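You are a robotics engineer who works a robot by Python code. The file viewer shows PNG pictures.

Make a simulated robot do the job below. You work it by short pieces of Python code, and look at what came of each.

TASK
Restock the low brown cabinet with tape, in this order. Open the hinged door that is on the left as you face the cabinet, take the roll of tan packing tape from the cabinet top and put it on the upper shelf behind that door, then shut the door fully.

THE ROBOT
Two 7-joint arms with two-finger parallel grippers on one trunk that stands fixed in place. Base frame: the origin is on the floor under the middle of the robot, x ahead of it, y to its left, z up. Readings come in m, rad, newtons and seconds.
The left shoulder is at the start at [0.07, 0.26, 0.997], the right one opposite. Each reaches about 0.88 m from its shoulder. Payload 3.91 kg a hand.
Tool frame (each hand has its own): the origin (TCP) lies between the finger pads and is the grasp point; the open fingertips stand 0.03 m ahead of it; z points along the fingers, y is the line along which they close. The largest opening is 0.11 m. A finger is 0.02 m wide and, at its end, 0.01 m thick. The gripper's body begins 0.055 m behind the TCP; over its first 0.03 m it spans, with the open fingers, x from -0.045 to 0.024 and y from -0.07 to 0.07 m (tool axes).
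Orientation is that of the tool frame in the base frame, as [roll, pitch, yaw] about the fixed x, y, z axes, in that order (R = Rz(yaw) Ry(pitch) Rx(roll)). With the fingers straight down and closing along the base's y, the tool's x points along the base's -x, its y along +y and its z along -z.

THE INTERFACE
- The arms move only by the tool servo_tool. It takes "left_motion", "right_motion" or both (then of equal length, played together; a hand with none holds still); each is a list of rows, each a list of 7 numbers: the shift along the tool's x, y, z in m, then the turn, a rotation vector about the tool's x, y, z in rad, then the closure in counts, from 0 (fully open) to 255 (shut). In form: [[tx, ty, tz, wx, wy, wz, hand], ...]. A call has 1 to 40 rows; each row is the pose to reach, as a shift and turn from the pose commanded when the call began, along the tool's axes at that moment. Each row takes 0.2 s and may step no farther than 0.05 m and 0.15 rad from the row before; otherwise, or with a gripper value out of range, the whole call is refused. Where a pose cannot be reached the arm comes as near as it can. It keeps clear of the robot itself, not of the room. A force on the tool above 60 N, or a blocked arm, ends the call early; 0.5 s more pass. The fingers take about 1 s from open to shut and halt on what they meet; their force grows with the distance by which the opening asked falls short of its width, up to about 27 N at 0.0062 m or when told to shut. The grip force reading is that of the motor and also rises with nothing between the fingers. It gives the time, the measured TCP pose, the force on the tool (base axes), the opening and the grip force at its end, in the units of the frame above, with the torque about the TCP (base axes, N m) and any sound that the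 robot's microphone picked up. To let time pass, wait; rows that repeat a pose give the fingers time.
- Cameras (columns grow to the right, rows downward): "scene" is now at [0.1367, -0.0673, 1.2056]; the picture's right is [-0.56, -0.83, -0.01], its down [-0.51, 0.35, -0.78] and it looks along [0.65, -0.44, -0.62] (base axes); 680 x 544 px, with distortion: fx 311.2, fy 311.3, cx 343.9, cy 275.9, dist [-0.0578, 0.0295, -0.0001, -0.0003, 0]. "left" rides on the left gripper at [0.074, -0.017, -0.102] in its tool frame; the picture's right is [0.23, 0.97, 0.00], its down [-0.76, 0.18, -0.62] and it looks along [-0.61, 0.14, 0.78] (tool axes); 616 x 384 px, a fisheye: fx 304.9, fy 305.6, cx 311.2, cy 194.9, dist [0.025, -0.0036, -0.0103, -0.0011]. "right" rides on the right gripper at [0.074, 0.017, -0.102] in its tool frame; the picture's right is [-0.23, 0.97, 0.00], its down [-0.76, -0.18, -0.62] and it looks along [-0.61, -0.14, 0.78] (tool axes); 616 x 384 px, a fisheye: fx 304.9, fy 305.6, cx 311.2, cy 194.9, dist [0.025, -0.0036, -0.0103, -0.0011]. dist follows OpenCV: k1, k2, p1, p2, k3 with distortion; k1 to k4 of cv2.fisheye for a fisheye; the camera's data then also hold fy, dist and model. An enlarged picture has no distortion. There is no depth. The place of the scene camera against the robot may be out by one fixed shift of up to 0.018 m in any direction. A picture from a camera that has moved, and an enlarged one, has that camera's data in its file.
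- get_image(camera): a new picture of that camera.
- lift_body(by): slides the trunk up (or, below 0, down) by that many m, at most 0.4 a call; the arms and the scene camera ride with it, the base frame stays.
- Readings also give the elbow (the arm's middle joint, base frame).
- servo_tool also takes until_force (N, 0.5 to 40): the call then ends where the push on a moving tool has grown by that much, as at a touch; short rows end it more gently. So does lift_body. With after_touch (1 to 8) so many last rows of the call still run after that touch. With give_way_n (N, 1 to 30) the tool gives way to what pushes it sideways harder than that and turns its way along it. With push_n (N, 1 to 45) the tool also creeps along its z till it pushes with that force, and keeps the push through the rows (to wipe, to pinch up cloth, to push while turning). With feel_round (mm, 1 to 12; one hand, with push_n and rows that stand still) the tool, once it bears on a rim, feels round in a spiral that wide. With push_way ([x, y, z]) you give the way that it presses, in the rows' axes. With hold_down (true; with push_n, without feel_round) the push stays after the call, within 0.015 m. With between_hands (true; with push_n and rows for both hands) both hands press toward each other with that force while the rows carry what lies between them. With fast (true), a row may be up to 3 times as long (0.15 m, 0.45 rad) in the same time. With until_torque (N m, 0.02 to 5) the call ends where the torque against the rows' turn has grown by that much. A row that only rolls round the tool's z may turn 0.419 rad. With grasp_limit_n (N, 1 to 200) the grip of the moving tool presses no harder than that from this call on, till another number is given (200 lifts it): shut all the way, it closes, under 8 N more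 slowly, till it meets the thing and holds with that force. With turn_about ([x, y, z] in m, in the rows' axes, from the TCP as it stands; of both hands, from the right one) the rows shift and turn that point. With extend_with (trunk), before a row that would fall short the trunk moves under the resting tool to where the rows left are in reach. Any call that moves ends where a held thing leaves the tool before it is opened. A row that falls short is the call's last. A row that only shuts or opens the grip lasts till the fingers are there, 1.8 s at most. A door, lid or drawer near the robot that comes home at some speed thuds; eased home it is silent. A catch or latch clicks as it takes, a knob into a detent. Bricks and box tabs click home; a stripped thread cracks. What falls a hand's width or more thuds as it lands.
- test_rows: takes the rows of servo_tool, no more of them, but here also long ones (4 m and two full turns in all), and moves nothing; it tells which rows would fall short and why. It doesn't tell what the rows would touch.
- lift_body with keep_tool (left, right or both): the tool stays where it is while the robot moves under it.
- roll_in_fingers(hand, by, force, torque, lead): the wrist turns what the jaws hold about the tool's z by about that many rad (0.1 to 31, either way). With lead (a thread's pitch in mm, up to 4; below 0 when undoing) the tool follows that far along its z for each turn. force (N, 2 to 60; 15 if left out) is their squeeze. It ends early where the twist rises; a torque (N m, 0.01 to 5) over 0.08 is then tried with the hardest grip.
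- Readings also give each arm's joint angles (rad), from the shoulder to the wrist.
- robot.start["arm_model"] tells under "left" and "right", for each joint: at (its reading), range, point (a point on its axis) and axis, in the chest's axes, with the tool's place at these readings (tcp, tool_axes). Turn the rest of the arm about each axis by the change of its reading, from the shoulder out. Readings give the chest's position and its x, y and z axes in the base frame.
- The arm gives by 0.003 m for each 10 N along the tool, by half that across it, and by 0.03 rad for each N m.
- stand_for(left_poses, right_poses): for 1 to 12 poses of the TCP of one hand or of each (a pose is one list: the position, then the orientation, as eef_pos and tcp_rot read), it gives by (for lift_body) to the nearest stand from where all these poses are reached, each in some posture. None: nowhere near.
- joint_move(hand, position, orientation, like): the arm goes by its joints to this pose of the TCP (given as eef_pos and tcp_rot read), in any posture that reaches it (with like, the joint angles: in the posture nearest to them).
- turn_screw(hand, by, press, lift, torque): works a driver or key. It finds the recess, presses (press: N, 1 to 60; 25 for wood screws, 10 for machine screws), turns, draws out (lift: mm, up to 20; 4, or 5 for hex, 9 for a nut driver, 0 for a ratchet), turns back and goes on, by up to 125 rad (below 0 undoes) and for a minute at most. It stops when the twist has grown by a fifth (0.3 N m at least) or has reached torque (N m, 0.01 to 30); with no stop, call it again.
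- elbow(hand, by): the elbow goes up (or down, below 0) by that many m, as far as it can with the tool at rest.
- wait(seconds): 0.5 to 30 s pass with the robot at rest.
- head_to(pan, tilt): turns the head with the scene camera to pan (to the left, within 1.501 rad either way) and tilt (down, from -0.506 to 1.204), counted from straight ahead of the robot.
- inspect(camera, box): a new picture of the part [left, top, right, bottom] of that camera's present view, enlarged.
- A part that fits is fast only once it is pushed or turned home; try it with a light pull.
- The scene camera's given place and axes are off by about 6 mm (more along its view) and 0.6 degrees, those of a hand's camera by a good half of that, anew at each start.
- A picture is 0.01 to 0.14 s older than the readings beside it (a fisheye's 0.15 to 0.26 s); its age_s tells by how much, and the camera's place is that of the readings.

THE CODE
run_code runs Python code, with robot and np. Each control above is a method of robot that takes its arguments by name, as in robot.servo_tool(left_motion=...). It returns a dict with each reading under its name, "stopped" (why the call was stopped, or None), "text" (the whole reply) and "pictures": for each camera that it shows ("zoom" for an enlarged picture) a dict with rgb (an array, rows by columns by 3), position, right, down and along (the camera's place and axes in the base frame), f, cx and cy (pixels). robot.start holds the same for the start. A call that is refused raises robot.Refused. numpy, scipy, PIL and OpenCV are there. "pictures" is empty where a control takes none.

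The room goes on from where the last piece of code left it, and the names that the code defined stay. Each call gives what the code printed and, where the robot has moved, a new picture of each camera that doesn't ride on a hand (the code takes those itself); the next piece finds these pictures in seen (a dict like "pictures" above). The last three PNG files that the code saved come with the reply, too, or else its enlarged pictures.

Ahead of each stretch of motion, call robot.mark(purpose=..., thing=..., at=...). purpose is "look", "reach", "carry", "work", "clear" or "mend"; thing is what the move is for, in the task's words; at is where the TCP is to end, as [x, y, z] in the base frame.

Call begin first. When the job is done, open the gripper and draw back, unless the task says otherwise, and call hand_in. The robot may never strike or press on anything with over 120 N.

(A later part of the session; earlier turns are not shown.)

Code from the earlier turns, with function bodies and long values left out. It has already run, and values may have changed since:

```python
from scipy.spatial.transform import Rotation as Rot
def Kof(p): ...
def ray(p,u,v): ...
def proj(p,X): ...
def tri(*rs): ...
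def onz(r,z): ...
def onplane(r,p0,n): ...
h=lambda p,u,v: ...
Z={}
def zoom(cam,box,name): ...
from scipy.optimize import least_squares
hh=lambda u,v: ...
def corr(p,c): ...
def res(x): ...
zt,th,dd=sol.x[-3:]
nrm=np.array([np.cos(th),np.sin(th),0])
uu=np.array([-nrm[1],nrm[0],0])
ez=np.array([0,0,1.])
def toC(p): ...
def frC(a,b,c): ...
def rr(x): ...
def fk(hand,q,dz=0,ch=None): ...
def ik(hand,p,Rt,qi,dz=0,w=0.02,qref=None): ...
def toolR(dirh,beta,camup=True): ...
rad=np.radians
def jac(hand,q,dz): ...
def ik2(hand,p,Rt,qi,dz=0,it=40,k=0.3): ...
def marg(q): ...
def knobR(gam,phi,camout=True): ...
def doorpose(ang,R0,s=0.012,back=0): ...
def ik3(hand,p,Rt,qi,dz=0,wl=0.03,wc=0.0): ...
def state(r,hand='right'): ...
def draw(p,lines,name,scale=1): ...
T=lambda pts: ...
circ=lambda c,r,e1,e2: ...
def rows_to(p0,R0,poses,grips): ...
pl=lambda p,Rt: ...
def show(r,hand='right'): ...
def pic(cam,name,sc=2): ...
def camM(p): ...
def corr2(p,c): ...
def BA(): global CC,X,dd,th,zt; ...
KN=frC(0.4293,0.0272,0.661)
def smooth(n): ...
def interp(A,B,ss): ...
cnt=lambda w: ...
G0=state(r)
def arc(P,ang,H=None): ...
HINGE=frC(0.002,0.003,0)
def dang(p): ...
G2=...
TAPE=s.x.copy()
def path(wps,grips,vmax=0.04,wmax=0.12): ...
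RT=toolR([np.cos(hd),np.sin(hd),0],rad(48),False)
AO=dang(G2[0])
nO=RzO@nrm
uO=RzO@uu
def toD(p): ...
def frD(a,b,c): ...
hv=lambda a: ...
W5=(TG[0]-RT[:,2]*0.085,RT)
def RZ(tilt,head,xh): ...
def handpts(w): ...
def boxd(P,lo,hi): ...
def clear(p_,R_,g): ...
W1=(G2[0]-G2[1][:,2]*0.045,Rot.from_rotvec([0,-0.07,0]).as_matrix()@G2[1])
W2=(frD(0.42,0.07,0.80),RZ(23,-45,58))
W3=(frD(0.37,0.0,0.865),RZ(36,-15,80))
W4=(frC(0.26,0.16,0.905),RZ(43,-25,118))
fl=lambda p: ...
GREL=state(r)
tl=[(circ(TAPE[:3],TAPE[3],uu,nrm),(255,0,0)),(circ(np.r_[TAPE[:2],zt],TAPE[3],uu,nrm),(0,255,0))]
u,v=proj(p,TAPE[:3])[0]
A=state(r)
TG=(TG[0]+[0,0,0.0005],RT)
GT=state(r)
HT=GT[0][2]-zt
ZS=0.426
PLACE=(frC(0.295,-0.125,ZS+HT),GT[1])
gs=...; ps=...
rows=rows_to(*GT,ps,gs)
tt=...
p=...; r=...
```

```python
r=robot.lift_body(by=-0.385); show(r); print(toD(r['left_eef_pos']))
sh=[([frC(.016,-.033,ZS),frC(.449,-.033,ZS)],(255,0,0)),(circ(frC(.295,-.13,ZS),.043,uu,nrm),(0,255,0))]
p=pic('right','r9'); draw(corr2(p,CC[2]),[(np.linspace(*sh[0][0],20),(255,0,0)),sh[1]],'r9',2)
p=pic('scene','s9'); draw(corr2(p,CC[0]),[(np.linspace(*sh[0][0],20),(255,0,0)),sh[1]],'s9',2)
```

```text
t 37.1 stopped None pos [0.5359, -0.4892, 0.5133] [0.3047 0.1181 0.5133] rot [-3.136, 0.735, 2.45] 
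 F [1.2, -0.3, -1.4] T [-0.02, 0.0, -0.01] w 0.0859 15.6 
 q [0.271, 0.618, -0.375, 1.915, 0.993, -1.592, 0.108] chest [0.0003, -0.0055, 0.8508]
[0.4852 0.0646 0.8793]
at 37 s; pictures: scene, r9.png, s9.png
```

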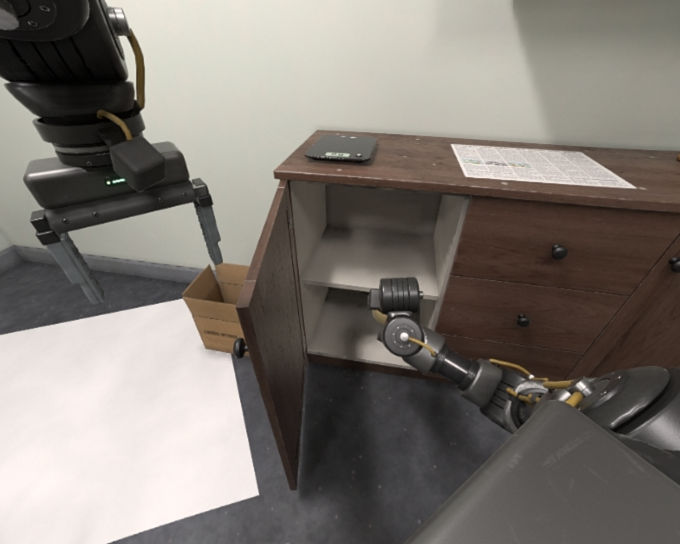

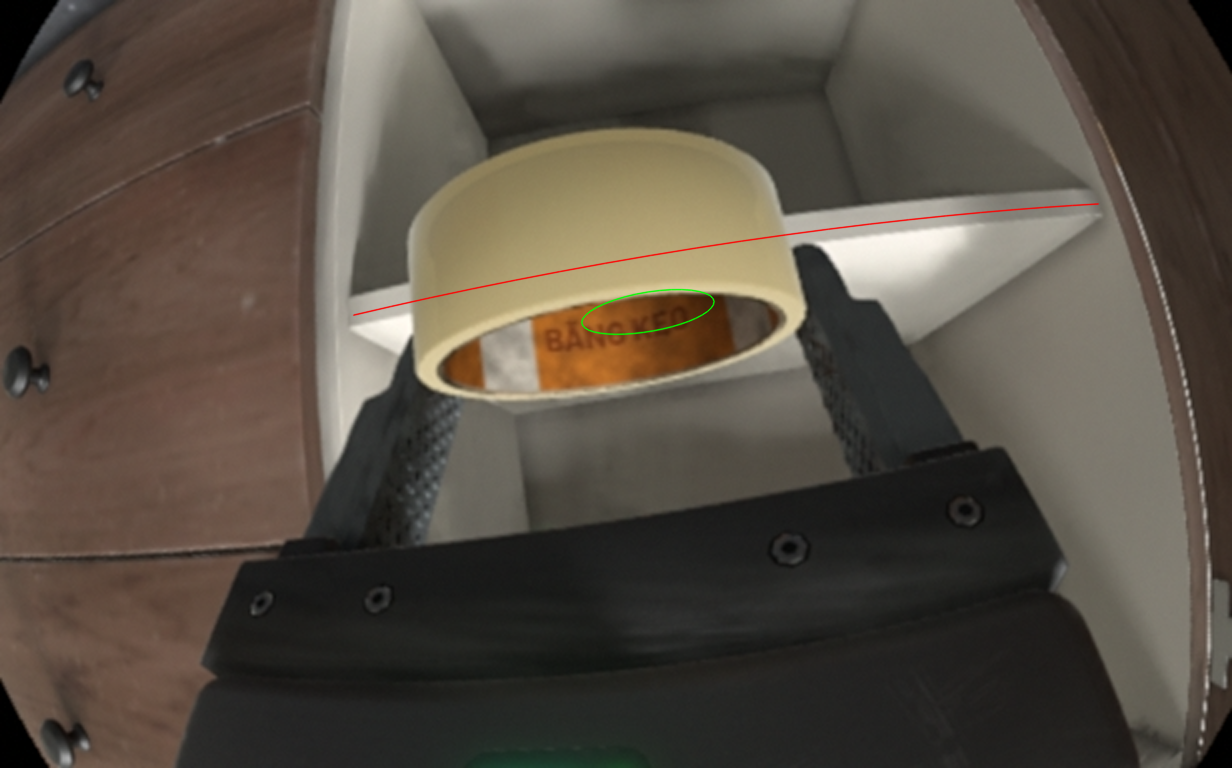

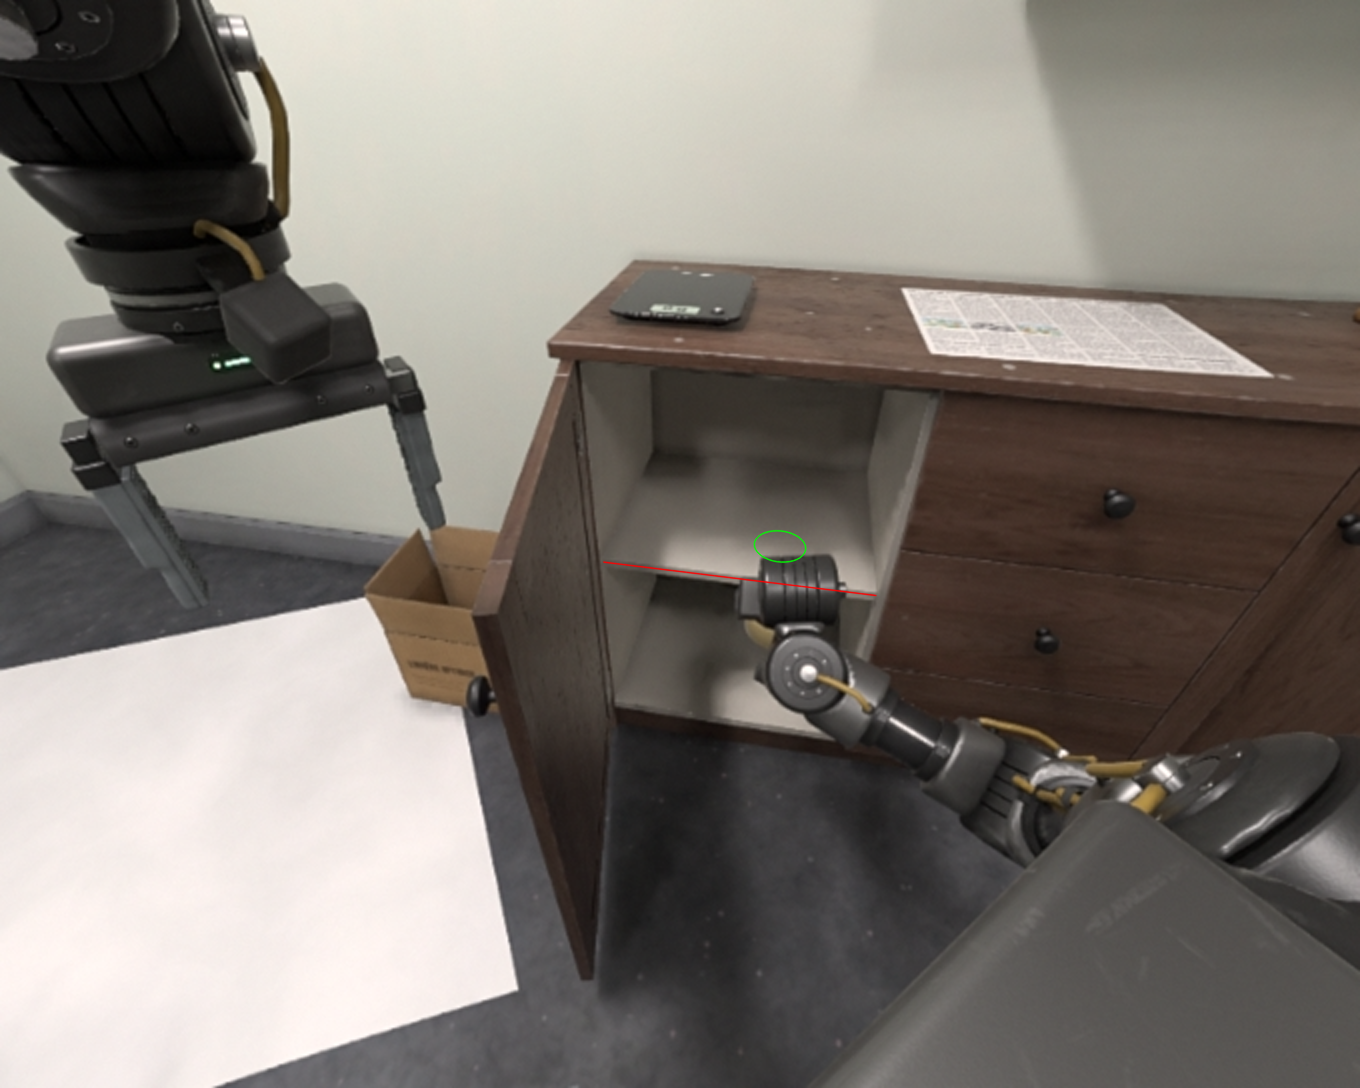

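```python
ZS=0.430; A=state(r)
ps,gs=path([A,(frC(0.298,-0.05,0.503),GT[1]),(frC(0.295,-0.125,ZS+HT+0.014),GT[1])],[255]*3,vmax=0.035)
rows=rows_to(*A,ps,gs)
tt=robot.test_rows(right_motion=rows+rows_to(*A,[(frC(0.295,-0.125,ZS+HT-0.008),GT[1])],255))['text']; print(tt)
if 'every row' in tt:
    r=robot.servo_tool(right_motion=rows); show(r)
    A=state(r); d=A[0][2]-(ZS+HT-0.008)
    r=robot.servo_tool(right_motion=rows_to(*A,[(A[0]-ez*d*s,A[1]) for s in np.arange(1,10)/9],255),until_force=2.5); show(r)
    p=pic('right','r10')
```

```text
every row is in reach
t 39.9 stopped None pos [0.7155, -0.6511, 0.4777] [ 0.294  -0.1235  0.4777] rot [-3.135, 0.729, 2.452] 
 F [0.6, -0.3, -0.1] T [0.01, 0.01, 0.03] w 0.0859 15.5 
 q [0.89, 0.344, 0.398, 0.651, 0.311, -0.826, -0.171] chest [0.0005, -0.0057, 0.851]
 > right joints allow a turn about the tool's z of: [5.411, -5.76]
t 41.5 stopped stopped in row 6 (right hand): the force on the tool changed by as much as was asked; the commanded pose now lies on the row's line, as far along as the tool got pos [0.7154, -0.6519, 0.4705] [ 0.2946 -0.124   0.4705] rot [-3.141, 0.729, 2.445] 
 F [0.2, -0.2, 0.4] T [0.02, -0.11, 0.01] w 0.0859 15.4 
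 q [0.894, 0.347, 0.405, 0.623, 0.298, -0.798, -0.161] chest [0.0002, -0.0054, 0.8509]
 > right joints allow a turn about the tool's z of: [5.411, -5.76]
 > stopped in row 6 (right hand): the force on the tool changed by as much as was asked; the commanded pose now lies on the row's line, as far along as the tool got
at 42 s; pictures: scene, r10.png
```

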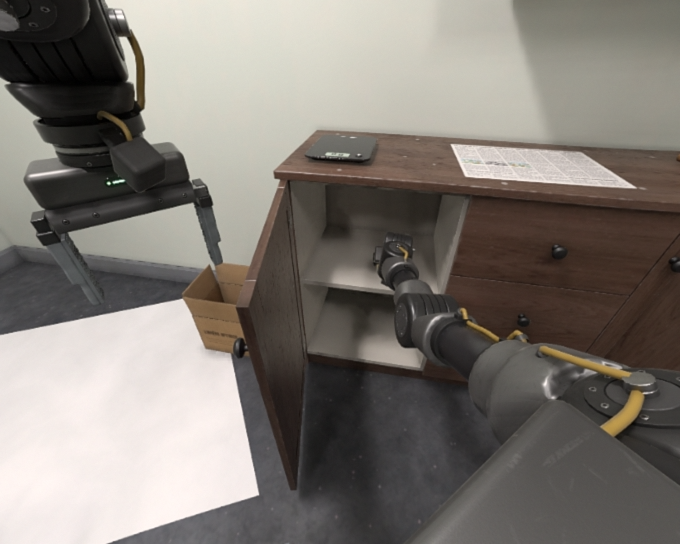

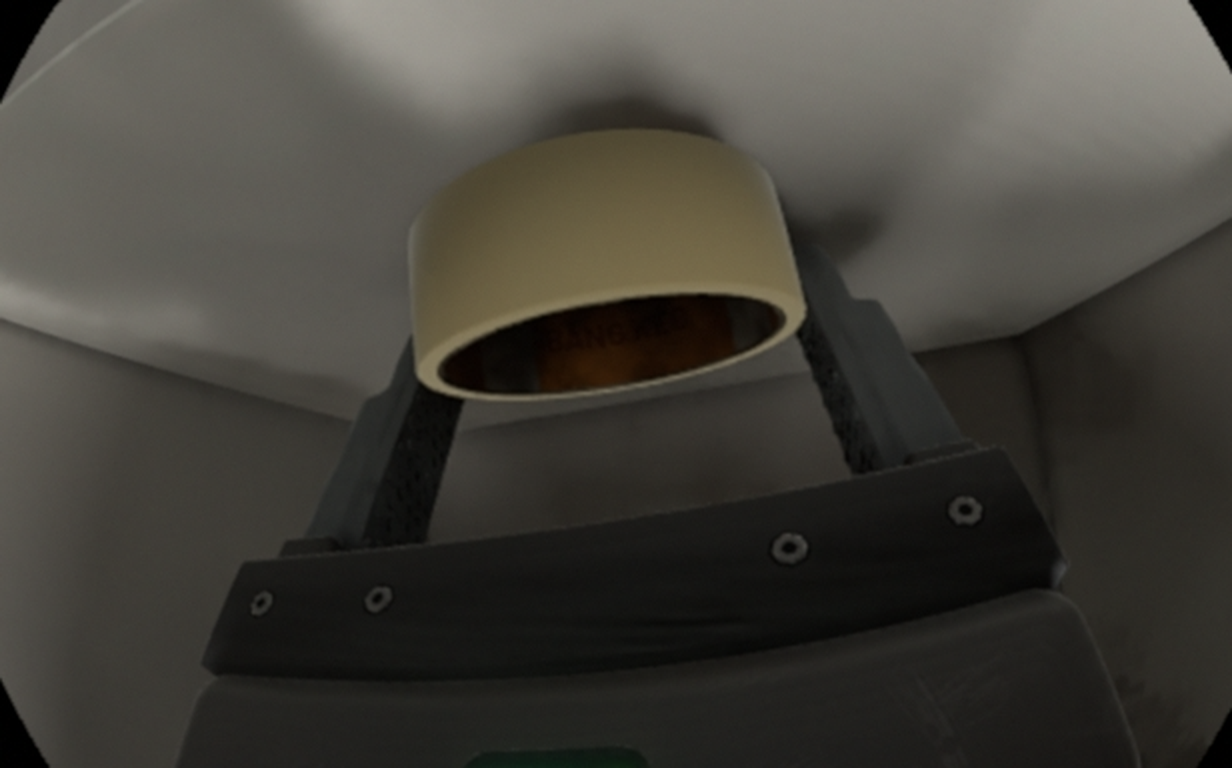

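```python
OUT=(frC(0.29,0.115,0.52),RT)
robot.mark(purpose='clear',thing='roll of tan packing tape',at=fl(OUT[0]))
r=robot.servo_tool(right_motion=[[0,0,0,0,0,0,0]],grasp_limit_n=200); show(r)
A=state(r)
ps,gs=path([A,(frC(0.298,-0.075,0.50),RT),(frC(0.297,0.0,0.517),RT),OUT],[0,0,0,cnt(.06)],vmax=0.04)
r=robot.servo_tool(right_motion=rows_to(*A,ps,gs)); show(r)
p=pic('right','r11'); 
p=zoom('scene',[200,170,480,400],'s11'); KO=arc((KN,np.eye(3)),rad(AO))[0]
draw(corr2(p,CC[0]),[(circ(KO,.0168,uO,ez),(255,0,0)),([frD(0,0,.776),frD(.457,0,.776),frD(.457,0,.07)],(0,255,0))],'s11',1.5)
```

```text
t 42.4 stopped None pos [0.7153, -0.6522, 0.4701] [ 0.2949 -0.1241  0.4701] rot [3.14, 0.729, 2.445] 
 F [0.1, -0.6, -0.3] T [0.0, 0.0, -0.02] w 0.1098 0.0 
 q [0.894, 0.347, 0.407, 0.621, 0.297, -0.798, -0.161] chest [0.0004, -0.0056, 0.8509]
 > right joints allow a turn about the tool's z of: [5.411, -5.76]
t 45.2 stopped None pos [0.5488, -0.4789, 0.5246] [0.2883 0.1161 0.5246] rot [3.138, 0.731, 2.443] 
 F [-0.6, -0.6, 0.4] T [0.04, -0.01, 0.0] w 0.0597 0.2 
 q [0.344, 0.642, -0.463, 1.894, 1.031, -1.634, 0.131] chest [0.0003, -0.0055, 0.8509]
 > right joints allow a turn about the tool's z of: [3.142, -4.538]
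s11 (545, 680, 3) 725.5 349.1 250.7
at 45 s; pictures: scene, r11.png, s11.png
```

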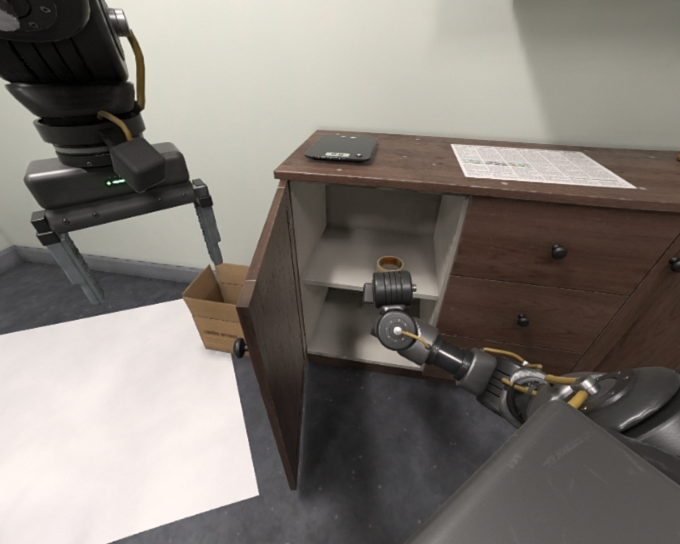

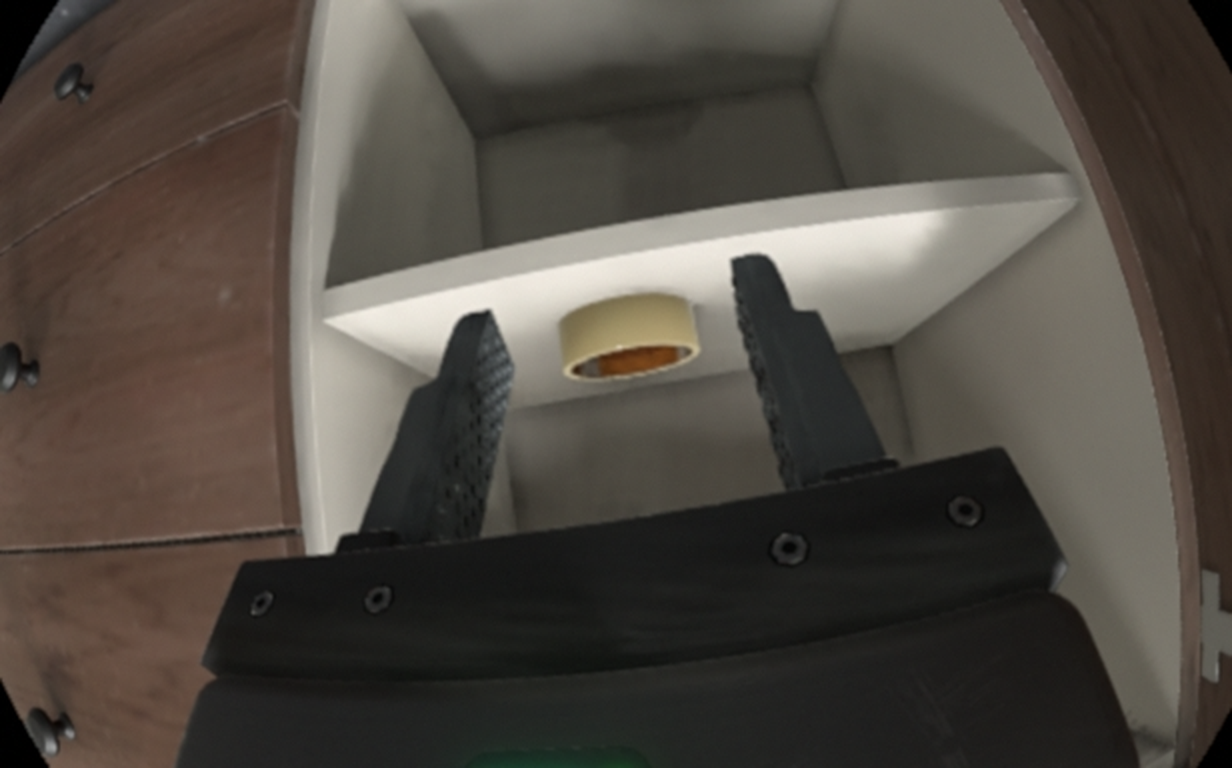

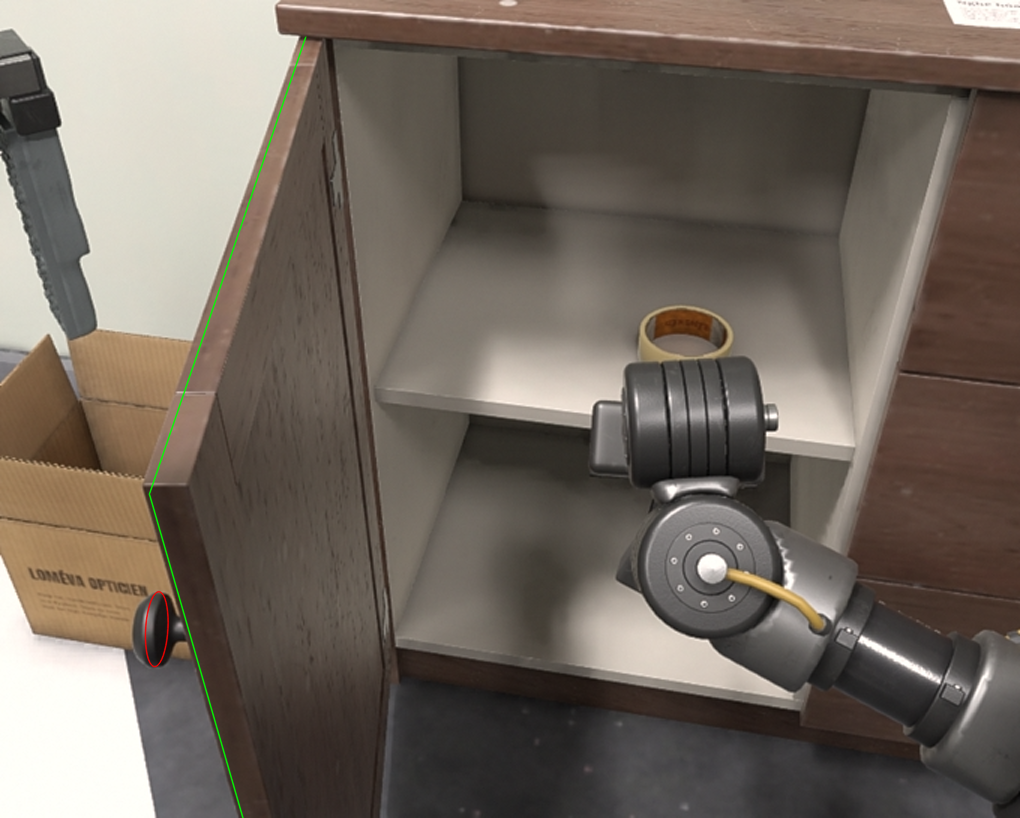

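```python
GK=arc(G0,rad(AO))
robot.mark(purpose='reach',thing='knob of the left door',at=fl(GK[0]))
r=robot.lift_body(by=0.385); show(r)
A=state(r); W1b=(GK[0]-GK[1][:,2]*0.047,Rot.from_rotvec([0,-0.07,0]).as_matrix()@GK[1])
W3b=(W3[0]+[0,0,0.005],W3[1])
ps,gs=path([A,W3b,W2,W1b],[cnt(.06)]*4)
rows=rows_to(*A,ps,gs)
print(len(rows),robot.test_rows(right_motion=rows+rows_to(*A,[GK]+[arc(G0,rad(a)) for a in range(75,-1,-5)],0))['text'])
for (p_,R_),g in zip(ps,gs): print(toD(p_+R_[:,2]*.03).round(3),clear(p_,R_,g))
```

```text
t 50.5 stopped None pos [0.5491, -0.4813, 0.9088] [0.2898 0.1142 0.9088] rot [3.138, 0.73, 2.441] 
 F [0.1, 0.7, -0.6] T [0.03, -0.01, 0.03] w 0.0597 0.0 
 q [0.349, 0.648, -0.476, 1.892, 1.047, -1.635, 0.129] chest [0.0006, -0.0084, 1.2368]
19 every row is in reach
[ 0.159 -0.245  0.886] [0.208 0.119 0.185 0.471]
[ 0.178 -0.222  0.886] [0.192 0.134 0.21  0.475]
[ 0.201 -0.193  0.885] [0.173 0.156 0.242 0.483]
[ 0.223 -0.165  0.884] [0.156 0.181 0.277 0.492]
[ 0.245 -0.137  0.883] [0.143 0.207 0.313 0.503]
[ 0.266 -0.11   0.88 ] [0.131 0.228 0.347 0.512]
[ 0.287 -0.083  0.876] [0.109 0.247 0.379 0.523]
[ 0.306 -0.058  0.871] [0.085 0.265 0.413 0.534]
[ 0.325 -0.033  0.863] [0.063 0.281 0.448 0.545]
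[ 0.343 -0.009  0.853] [0.05  0.297 0.481 0.556]
[0.359 0.013 0.841] [0.04  0.311 0.505 0.561]
[0.374 0.034 0.826] [0.031 0.325 0.521 0.559]
[0.388 0.051 0.809] [0.038 0.338 0.536 0.555]
[0.401 0.063 0.789] [0.051 0.35  0.547 0.549]
[0.411 0.068 0.767] [0.057 0.361 0.556 0.541]
[0.419 0.065 0.742] [0.055 0.368 0.56  0.53 ]
[0.425 0.056 0.717] [0.046 0.373 0.561 0.517]
[0.43  0.046 0.696] [0.037 0.378 0.559 0.506]
[0.432 0.041 0.684] [0.031 0.38  0.556 0.5  ]
at 51 s; pictures: scene
```

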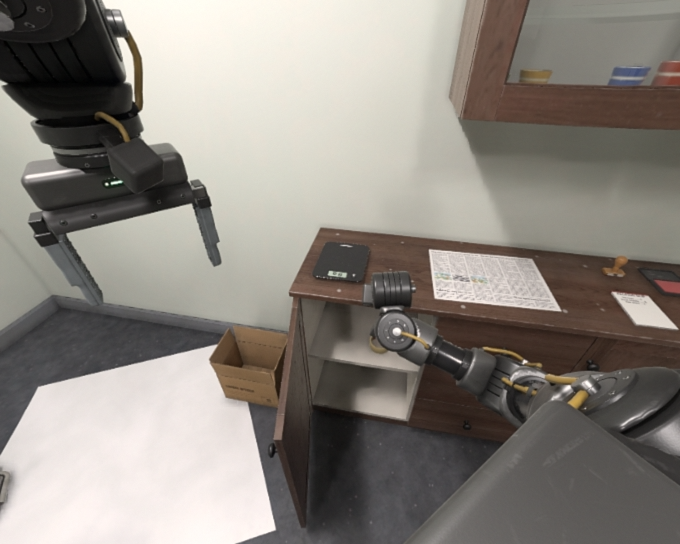

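```python
r=robot.servo_tool(right_motion=rows); show(r); print(W1b[0])
p=pic('right','r12'); u,v=proj(p,KO)[0]
p=zoom('right',[int(u-90),int(v-70),int(u+90),int(v+110)],'r12z')
KO=arc((frC(0.4317,0.0272,0.6621),np.eye(3)),rad(AO))[0]
draw(corr2(p,CC[2]),[(circ(KO,.0168,uO,ez),(255,0,0)),([KO-.027*nO,KO+.008*nO],(0,255,0))],'r12z')
```

```text
t 55.3 stopped None pos [0.4866, -0.0742, 0.7076] [0.0437 0.4445 0.7076] rot [2.791, 0.431, 0.846] 
 F [-0.5, 0.3, -0.5] T [0.01, -0.05, -0.01] w 0.0597 0.0 
 q [0.6, -0.148, -1.203, 0.929, 0.764, -1.904, 2.445] chest [0.0006, -0.0071, 1.2355]
 > right joints allow a turn about the tool's z of: [0.698, -2.967]
[ 0.4865 -0.0746  0.7096]
r12z (616, 616, 3) 952.9 312.3 458.7
at 55 s; pictures: scene, r12.png, r12z.png
```

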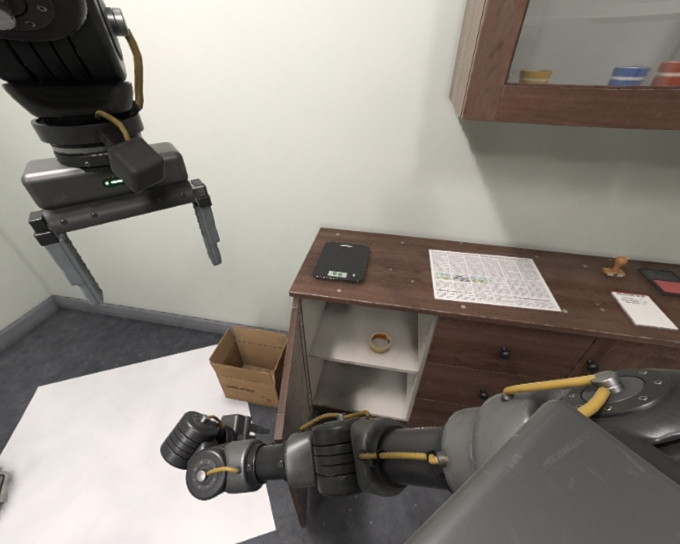

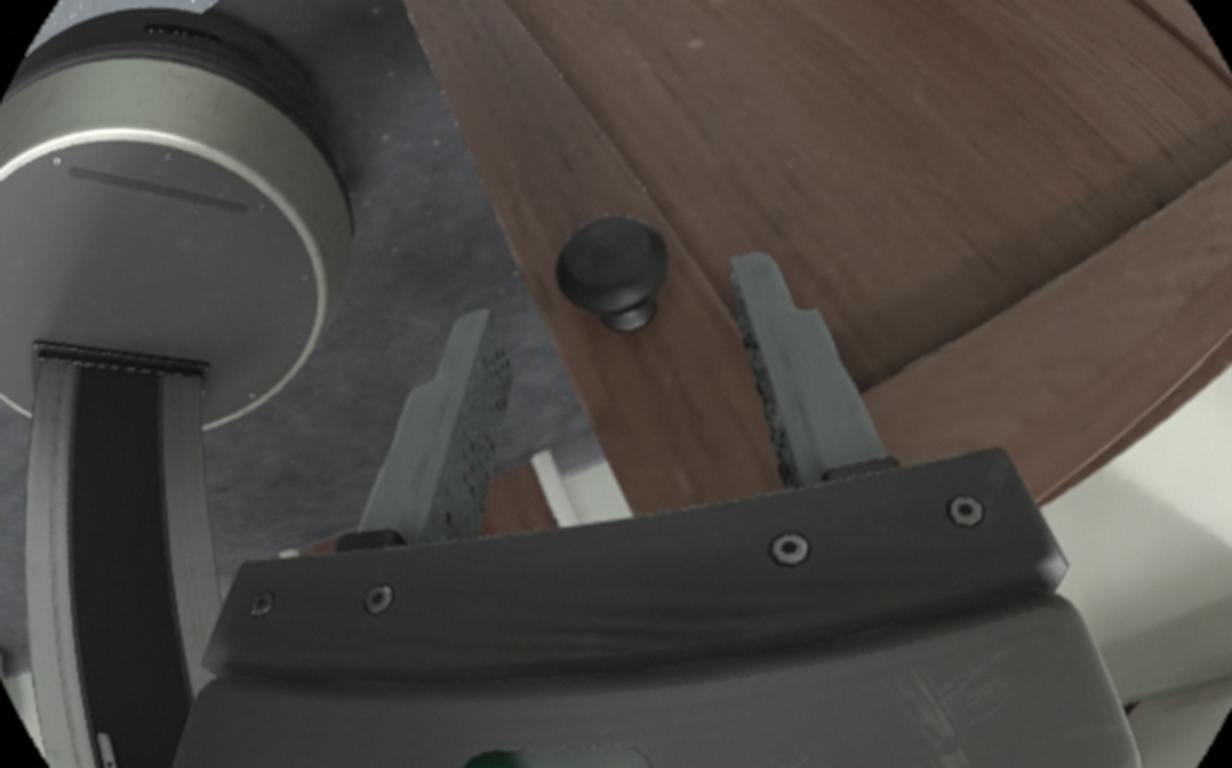

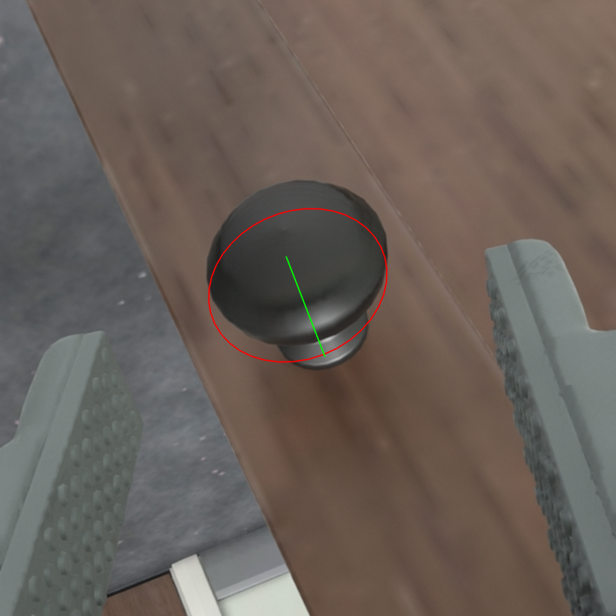

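```python
pc=corr2(Z['r12z'],CC[2])
s=least_squares(lambda a:proj(pc,arc((frC(0.4317,0.0272,0.6621),np.eye(3)),rad(a[0]))[0])[0]-[297,262],[AO]); print(s.x,s.fun)
A2=float(s.x[0])-0.1; GK=arc(G0,rad(A2)); A=state(r)
r=robot.servo_tool(right_motion=rows_to(*A,interp(A,GK,smooth(3)),cnt(.06))); show(r); print(GK[0])
r=robot.servo_tool(right_motion=[[0,0,0,0,0,0,255]]); show(r)
p=zoom('right',[220,85,400,265],'r13z')
```

```text
[78.6624] [-6.3431  1.6903]
t 56.3 stopped None pos [0.4849, -0.0929, 0.6678] [0.0582 0.4326 0.6678] rot [2.853, 0.473, 0.847] 
 F [0.1, 0.3, 0.6] T [-0.01, 0.01, -0.01] w 0.0597 0.1 
 q [0.562, -0.201, -1.033, 0.738, 0.693, -1.751, 2.414] chest [0.0007, -0.0072, 1.2356]
 > right joints allow a turn about the tool's z of: [0.0, -6.283]
[ 0.4863 -0.0952  0.6695]
t 57.1 stopped None pos [0.4872, -0.0937, 0.6692] [0.0572 0.4304 0.6692] rot [2.853, 0.472, 0.849] 
 F [2.0, -1.8, 0.7] T [-0.05, -0.07, -0.01] w 0.0334 26.5 
 q [0.564, -0.199, -1.033, 0.742, 0.693, -1.751, 2.41] chest [0.0007, -0.0072, 1.2355]
 > right joints allow a turn about the tool's z of: [0.0, -6.283]
r13z (616, 616, 3) 972.3 312.2 378.9
at 57 s; pictures: scene, r13z.png
```

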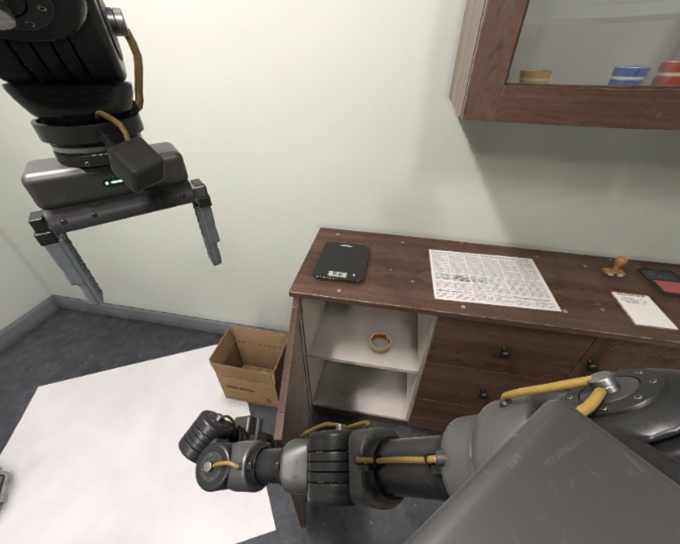

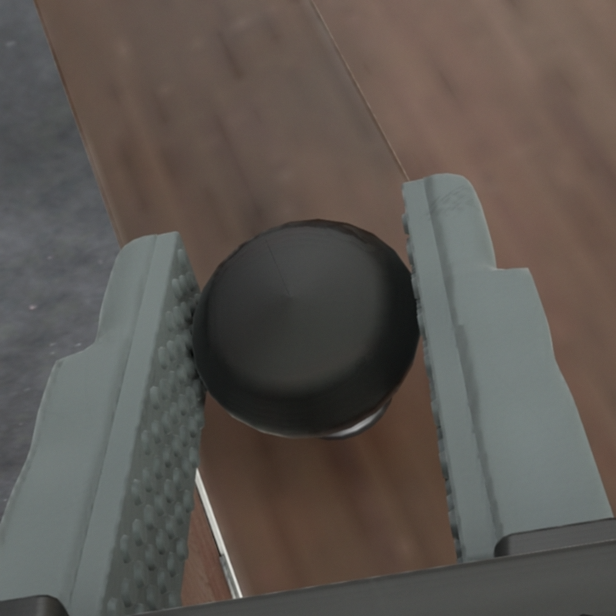

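```python
G3=state(r); a3=dang(G3[0]); print(a3,np.linalg.norm((G3[0]-HINGE)[:2]))
robot.mark(purpose='work',thing='left hinged door',at=fl(G0[0]))
n=28; v=np.ones(n); v[:3]=[.3,.6,.85]; v[-4:]=[.85,.65,.45,.25]; ss=np.cumsum(v)/v.sum()
rows=rows_to(*G3,[arc(G3,rad((3-a3)*s)) for s in ss],255)
tt=robot.test_rows(right_motion=rows)['text']; print(tt)
if 'every row' in tt:
    r=robot.servo_tool(right_motion=rows,give_way_n=6); show(r)
    print(dang(state(r)[0]),np.linalg.norm((state(r)[0]-HINGE)[:2]))
    p=pic('right','r14')
```

```text
78.79639533565549 0.4309137371335846
every row is in reach
t 63.2 stopped None pos [0.495, -0.626, 0.6696] [0.4309 0.0512 0.6696] rot [2.872, 0.464, 2.194] 
 F [-5.2, -6.2, -2.9] T [-0.31, -0.02, 0.37] w 0.0334 27.1 
 q [0.129, 0.623, 0.171, 1.086, -0.574, -0.677, 1.269] chest [-0.0, -0.0098, 1.2358]
 > right joints allow a turn about the tool's z of: [5.236, -5.934]
2.565372254788424 0.43155342880458664
at 63 s; pictures: scene, r14.png
```

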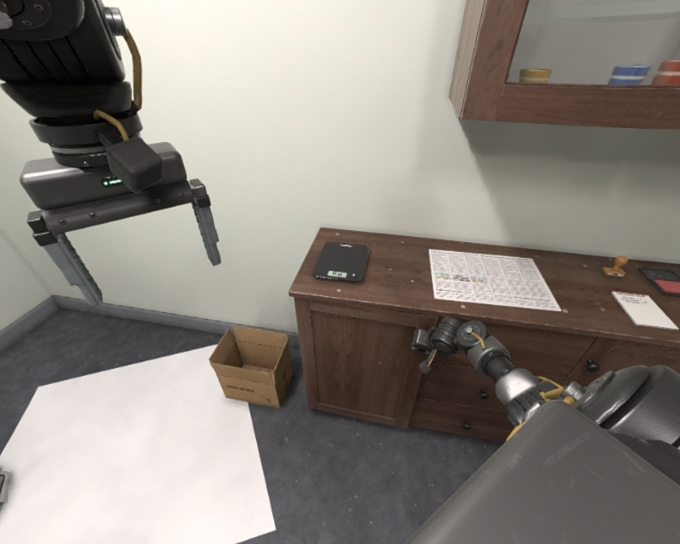

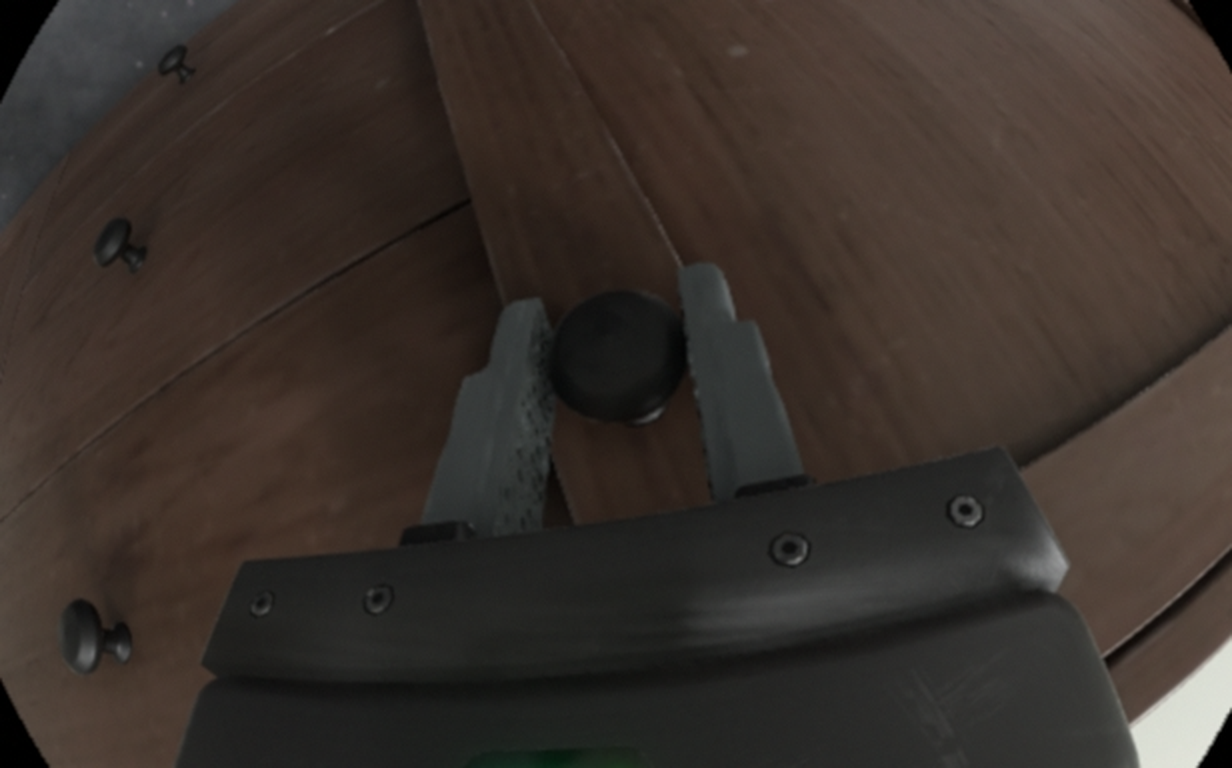

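```python
G4=state(r); a4=dang(G4[0])
ps=[]
for s in np.arange(1,9)/8:
    p_,R_=arc(G4,rad((-0.5-a4)*s)); ps.append((p_+uu*0.0012*min(1,2*s)-ez*0.0004*s,R_))
r=robot.servo_tool(right_motion=rows_to(*G4,ps,255),until_force=8); show(r)
print(dang(state(r)[0]),np.array(r['right_force'])@nrm)
p=pic('right','r15')
```

```text
t 65.4 stopped stopped in row 8 (right hand): the force on the tool changed by as much as was asked; the commanded pose now lies on the row's line, as far along as the tool got pos [0.5062, -0.6384, 0.6689] [0.4318 0.0345 0.6689] rot [2.872, 0.459, 2.229] 
 F [-3.5, -0.8, 0.1] T [-0.07, 0.02, -0.09] w 0.0334 27.2 
 q [0.195, 0.642, 0.155, 0.972, -0.6, -0.62, 1.213] chest [-0.0003, -0.0083, 1.2355]
 > right joints allow a turn about the tool's z of: [5.236, -5.934]
 > heard: click
 > stopped in row 8 (right hand): the force on the tool changed by as much as was asked; the commanded pose now lies on the row's line, as far along as the tool got
0.34663819088142284 1.9313648688250284
at 65 s; pictures: scene, r15.png
```

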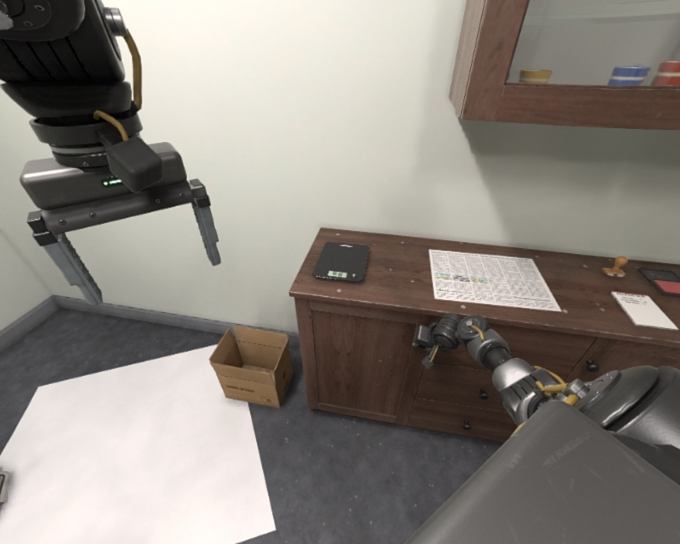

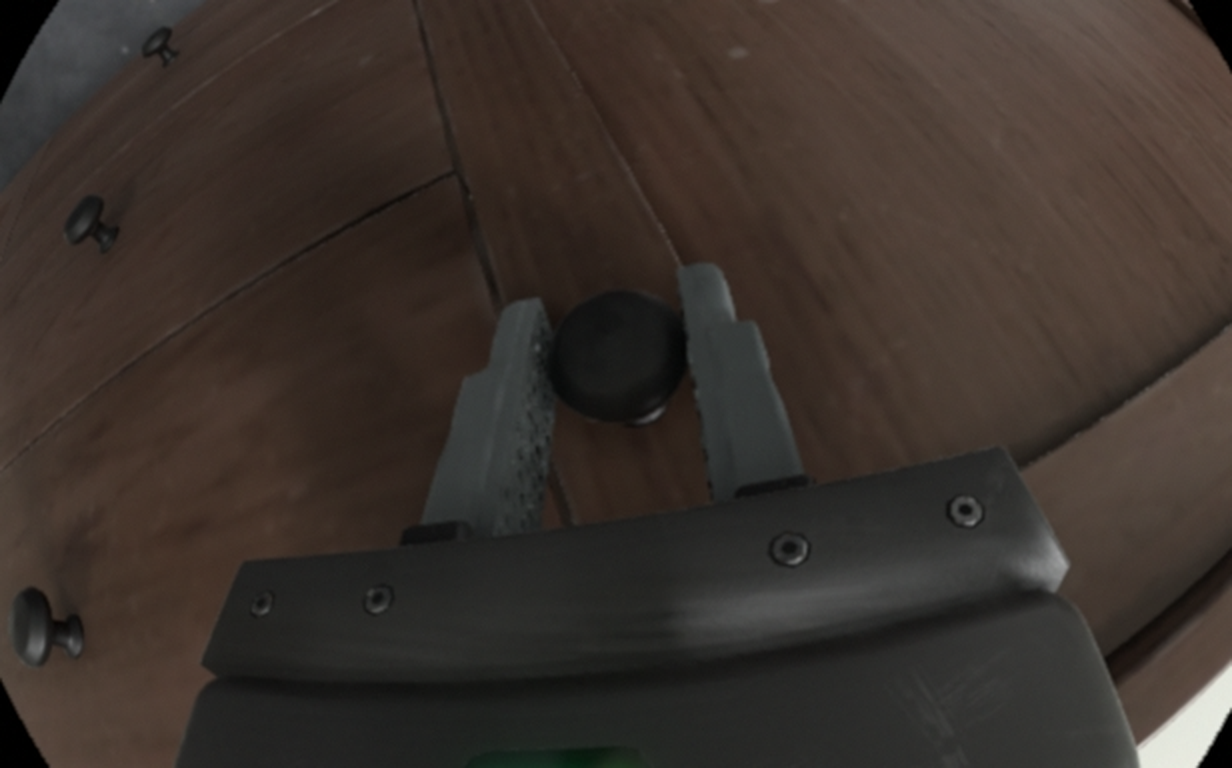

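```python
END=frC(0.47,0.16,0.82)
robot.mark(purpose='clear',thing='left hinged door',at=fl(END))
r=robot.servo_tool(right_motion=[[0,0,0,0,0,0,cnt(.065)]])
A=state(r)
ps,gs=path([A,(A[0]-A[1][:,2]*0.06+nrm*0.008,A[1]),(END,A[1])],[cnt(.065),cnt(.09),0],vmax=0.035)
r=robot.servo_tool(right_motion=rows_to(*A,ps,gs)); show(r)
p=pic('right','r16'); u,v=proj(p,KN)[0]
p=zoom('right',[int(u-70),max(0,int(v-60)),int(u+70),max(0,int(v-60))+140],'r16z'); K0=frC(0.4305,0.0275,0.662)
draw(corr2(p,CC[2]),[(circ(K0,.0168,uu,ez),(255,0,0))],'r16z')
p=zoom('scene',[270,220,530,440],'s16')
```

```text
t 69.7 stopped None pos [0.3915, -0.5786, 0.8234] [0.4697 0.1582 0.8234] rot [2.867, 0.454, 2.223] 
 F [-0.5, 0.7, 0.1] T [-0.02, 0.01, -0.03] w 0.1076 0.1 
 q [-0.244, 0.803, 0.476, 1.897, -1.295, -0.815, 2.136] chest [-0.0006, -0.0085, 1.2372]
 > right joints allow a turn about the tool's z of: [0.873, -5.411]
r16z (616, 616, 3) 1183.5 259.2 689.3
s16 (545, 680, 3) 752.9 199.6 137.6
at 70 s; pictures: scene, r16.png, r16z.png, s16.png
```

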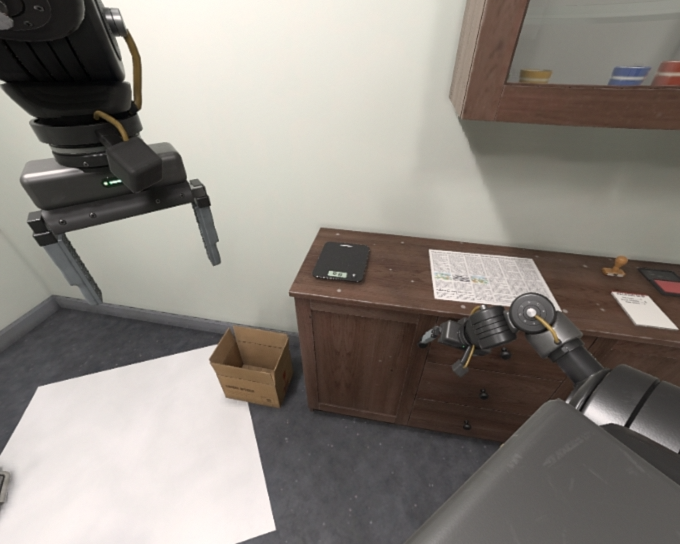

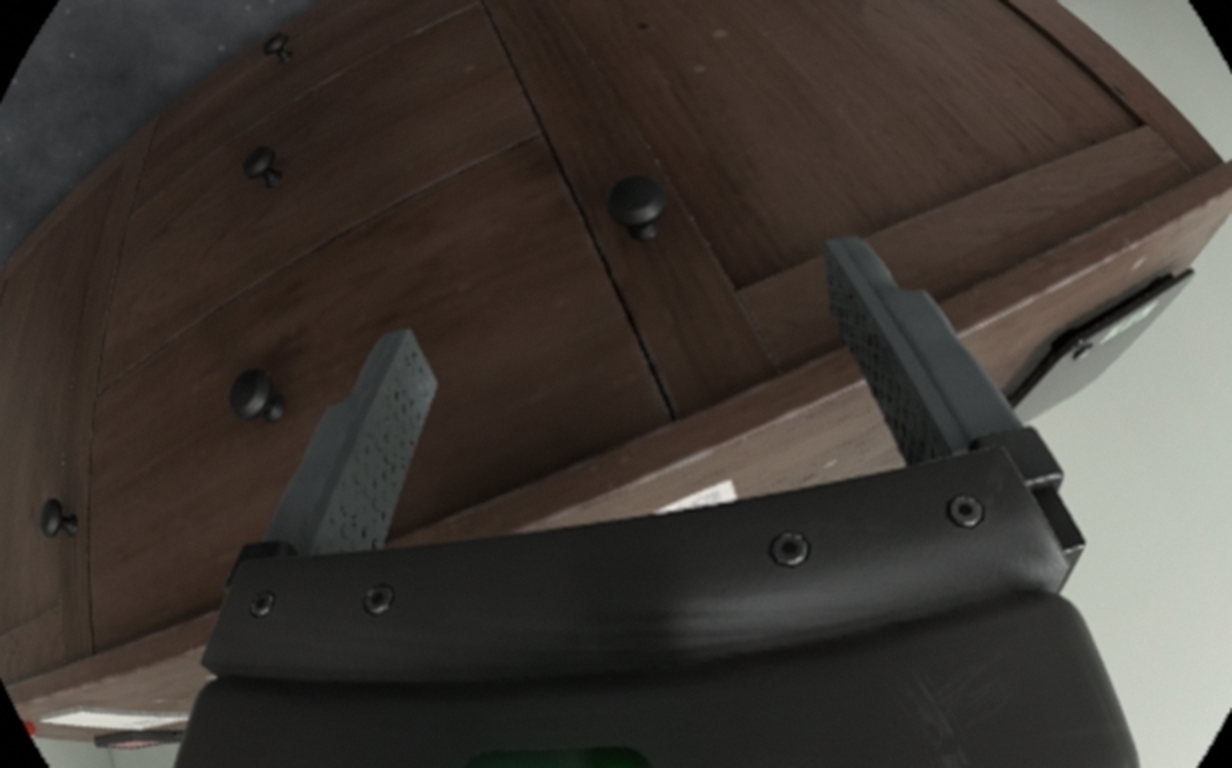

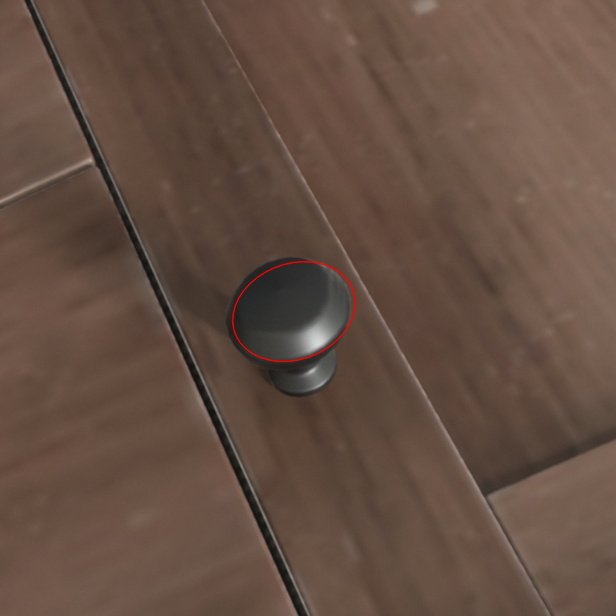

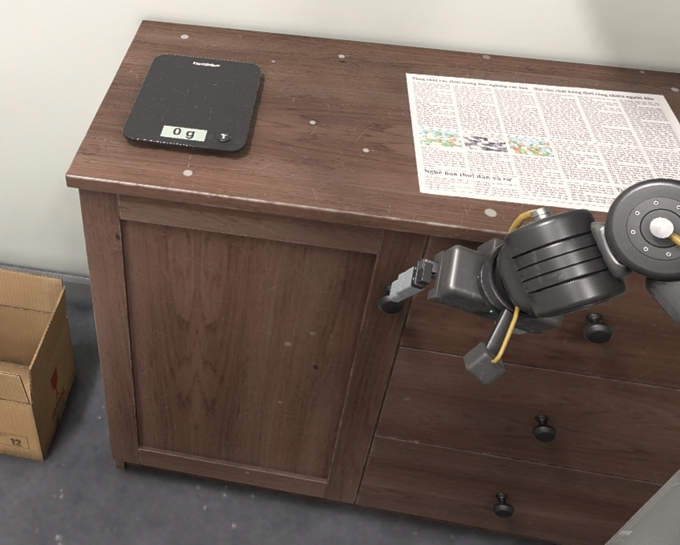

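Request:
hand_in()

```text
Handed in.
```

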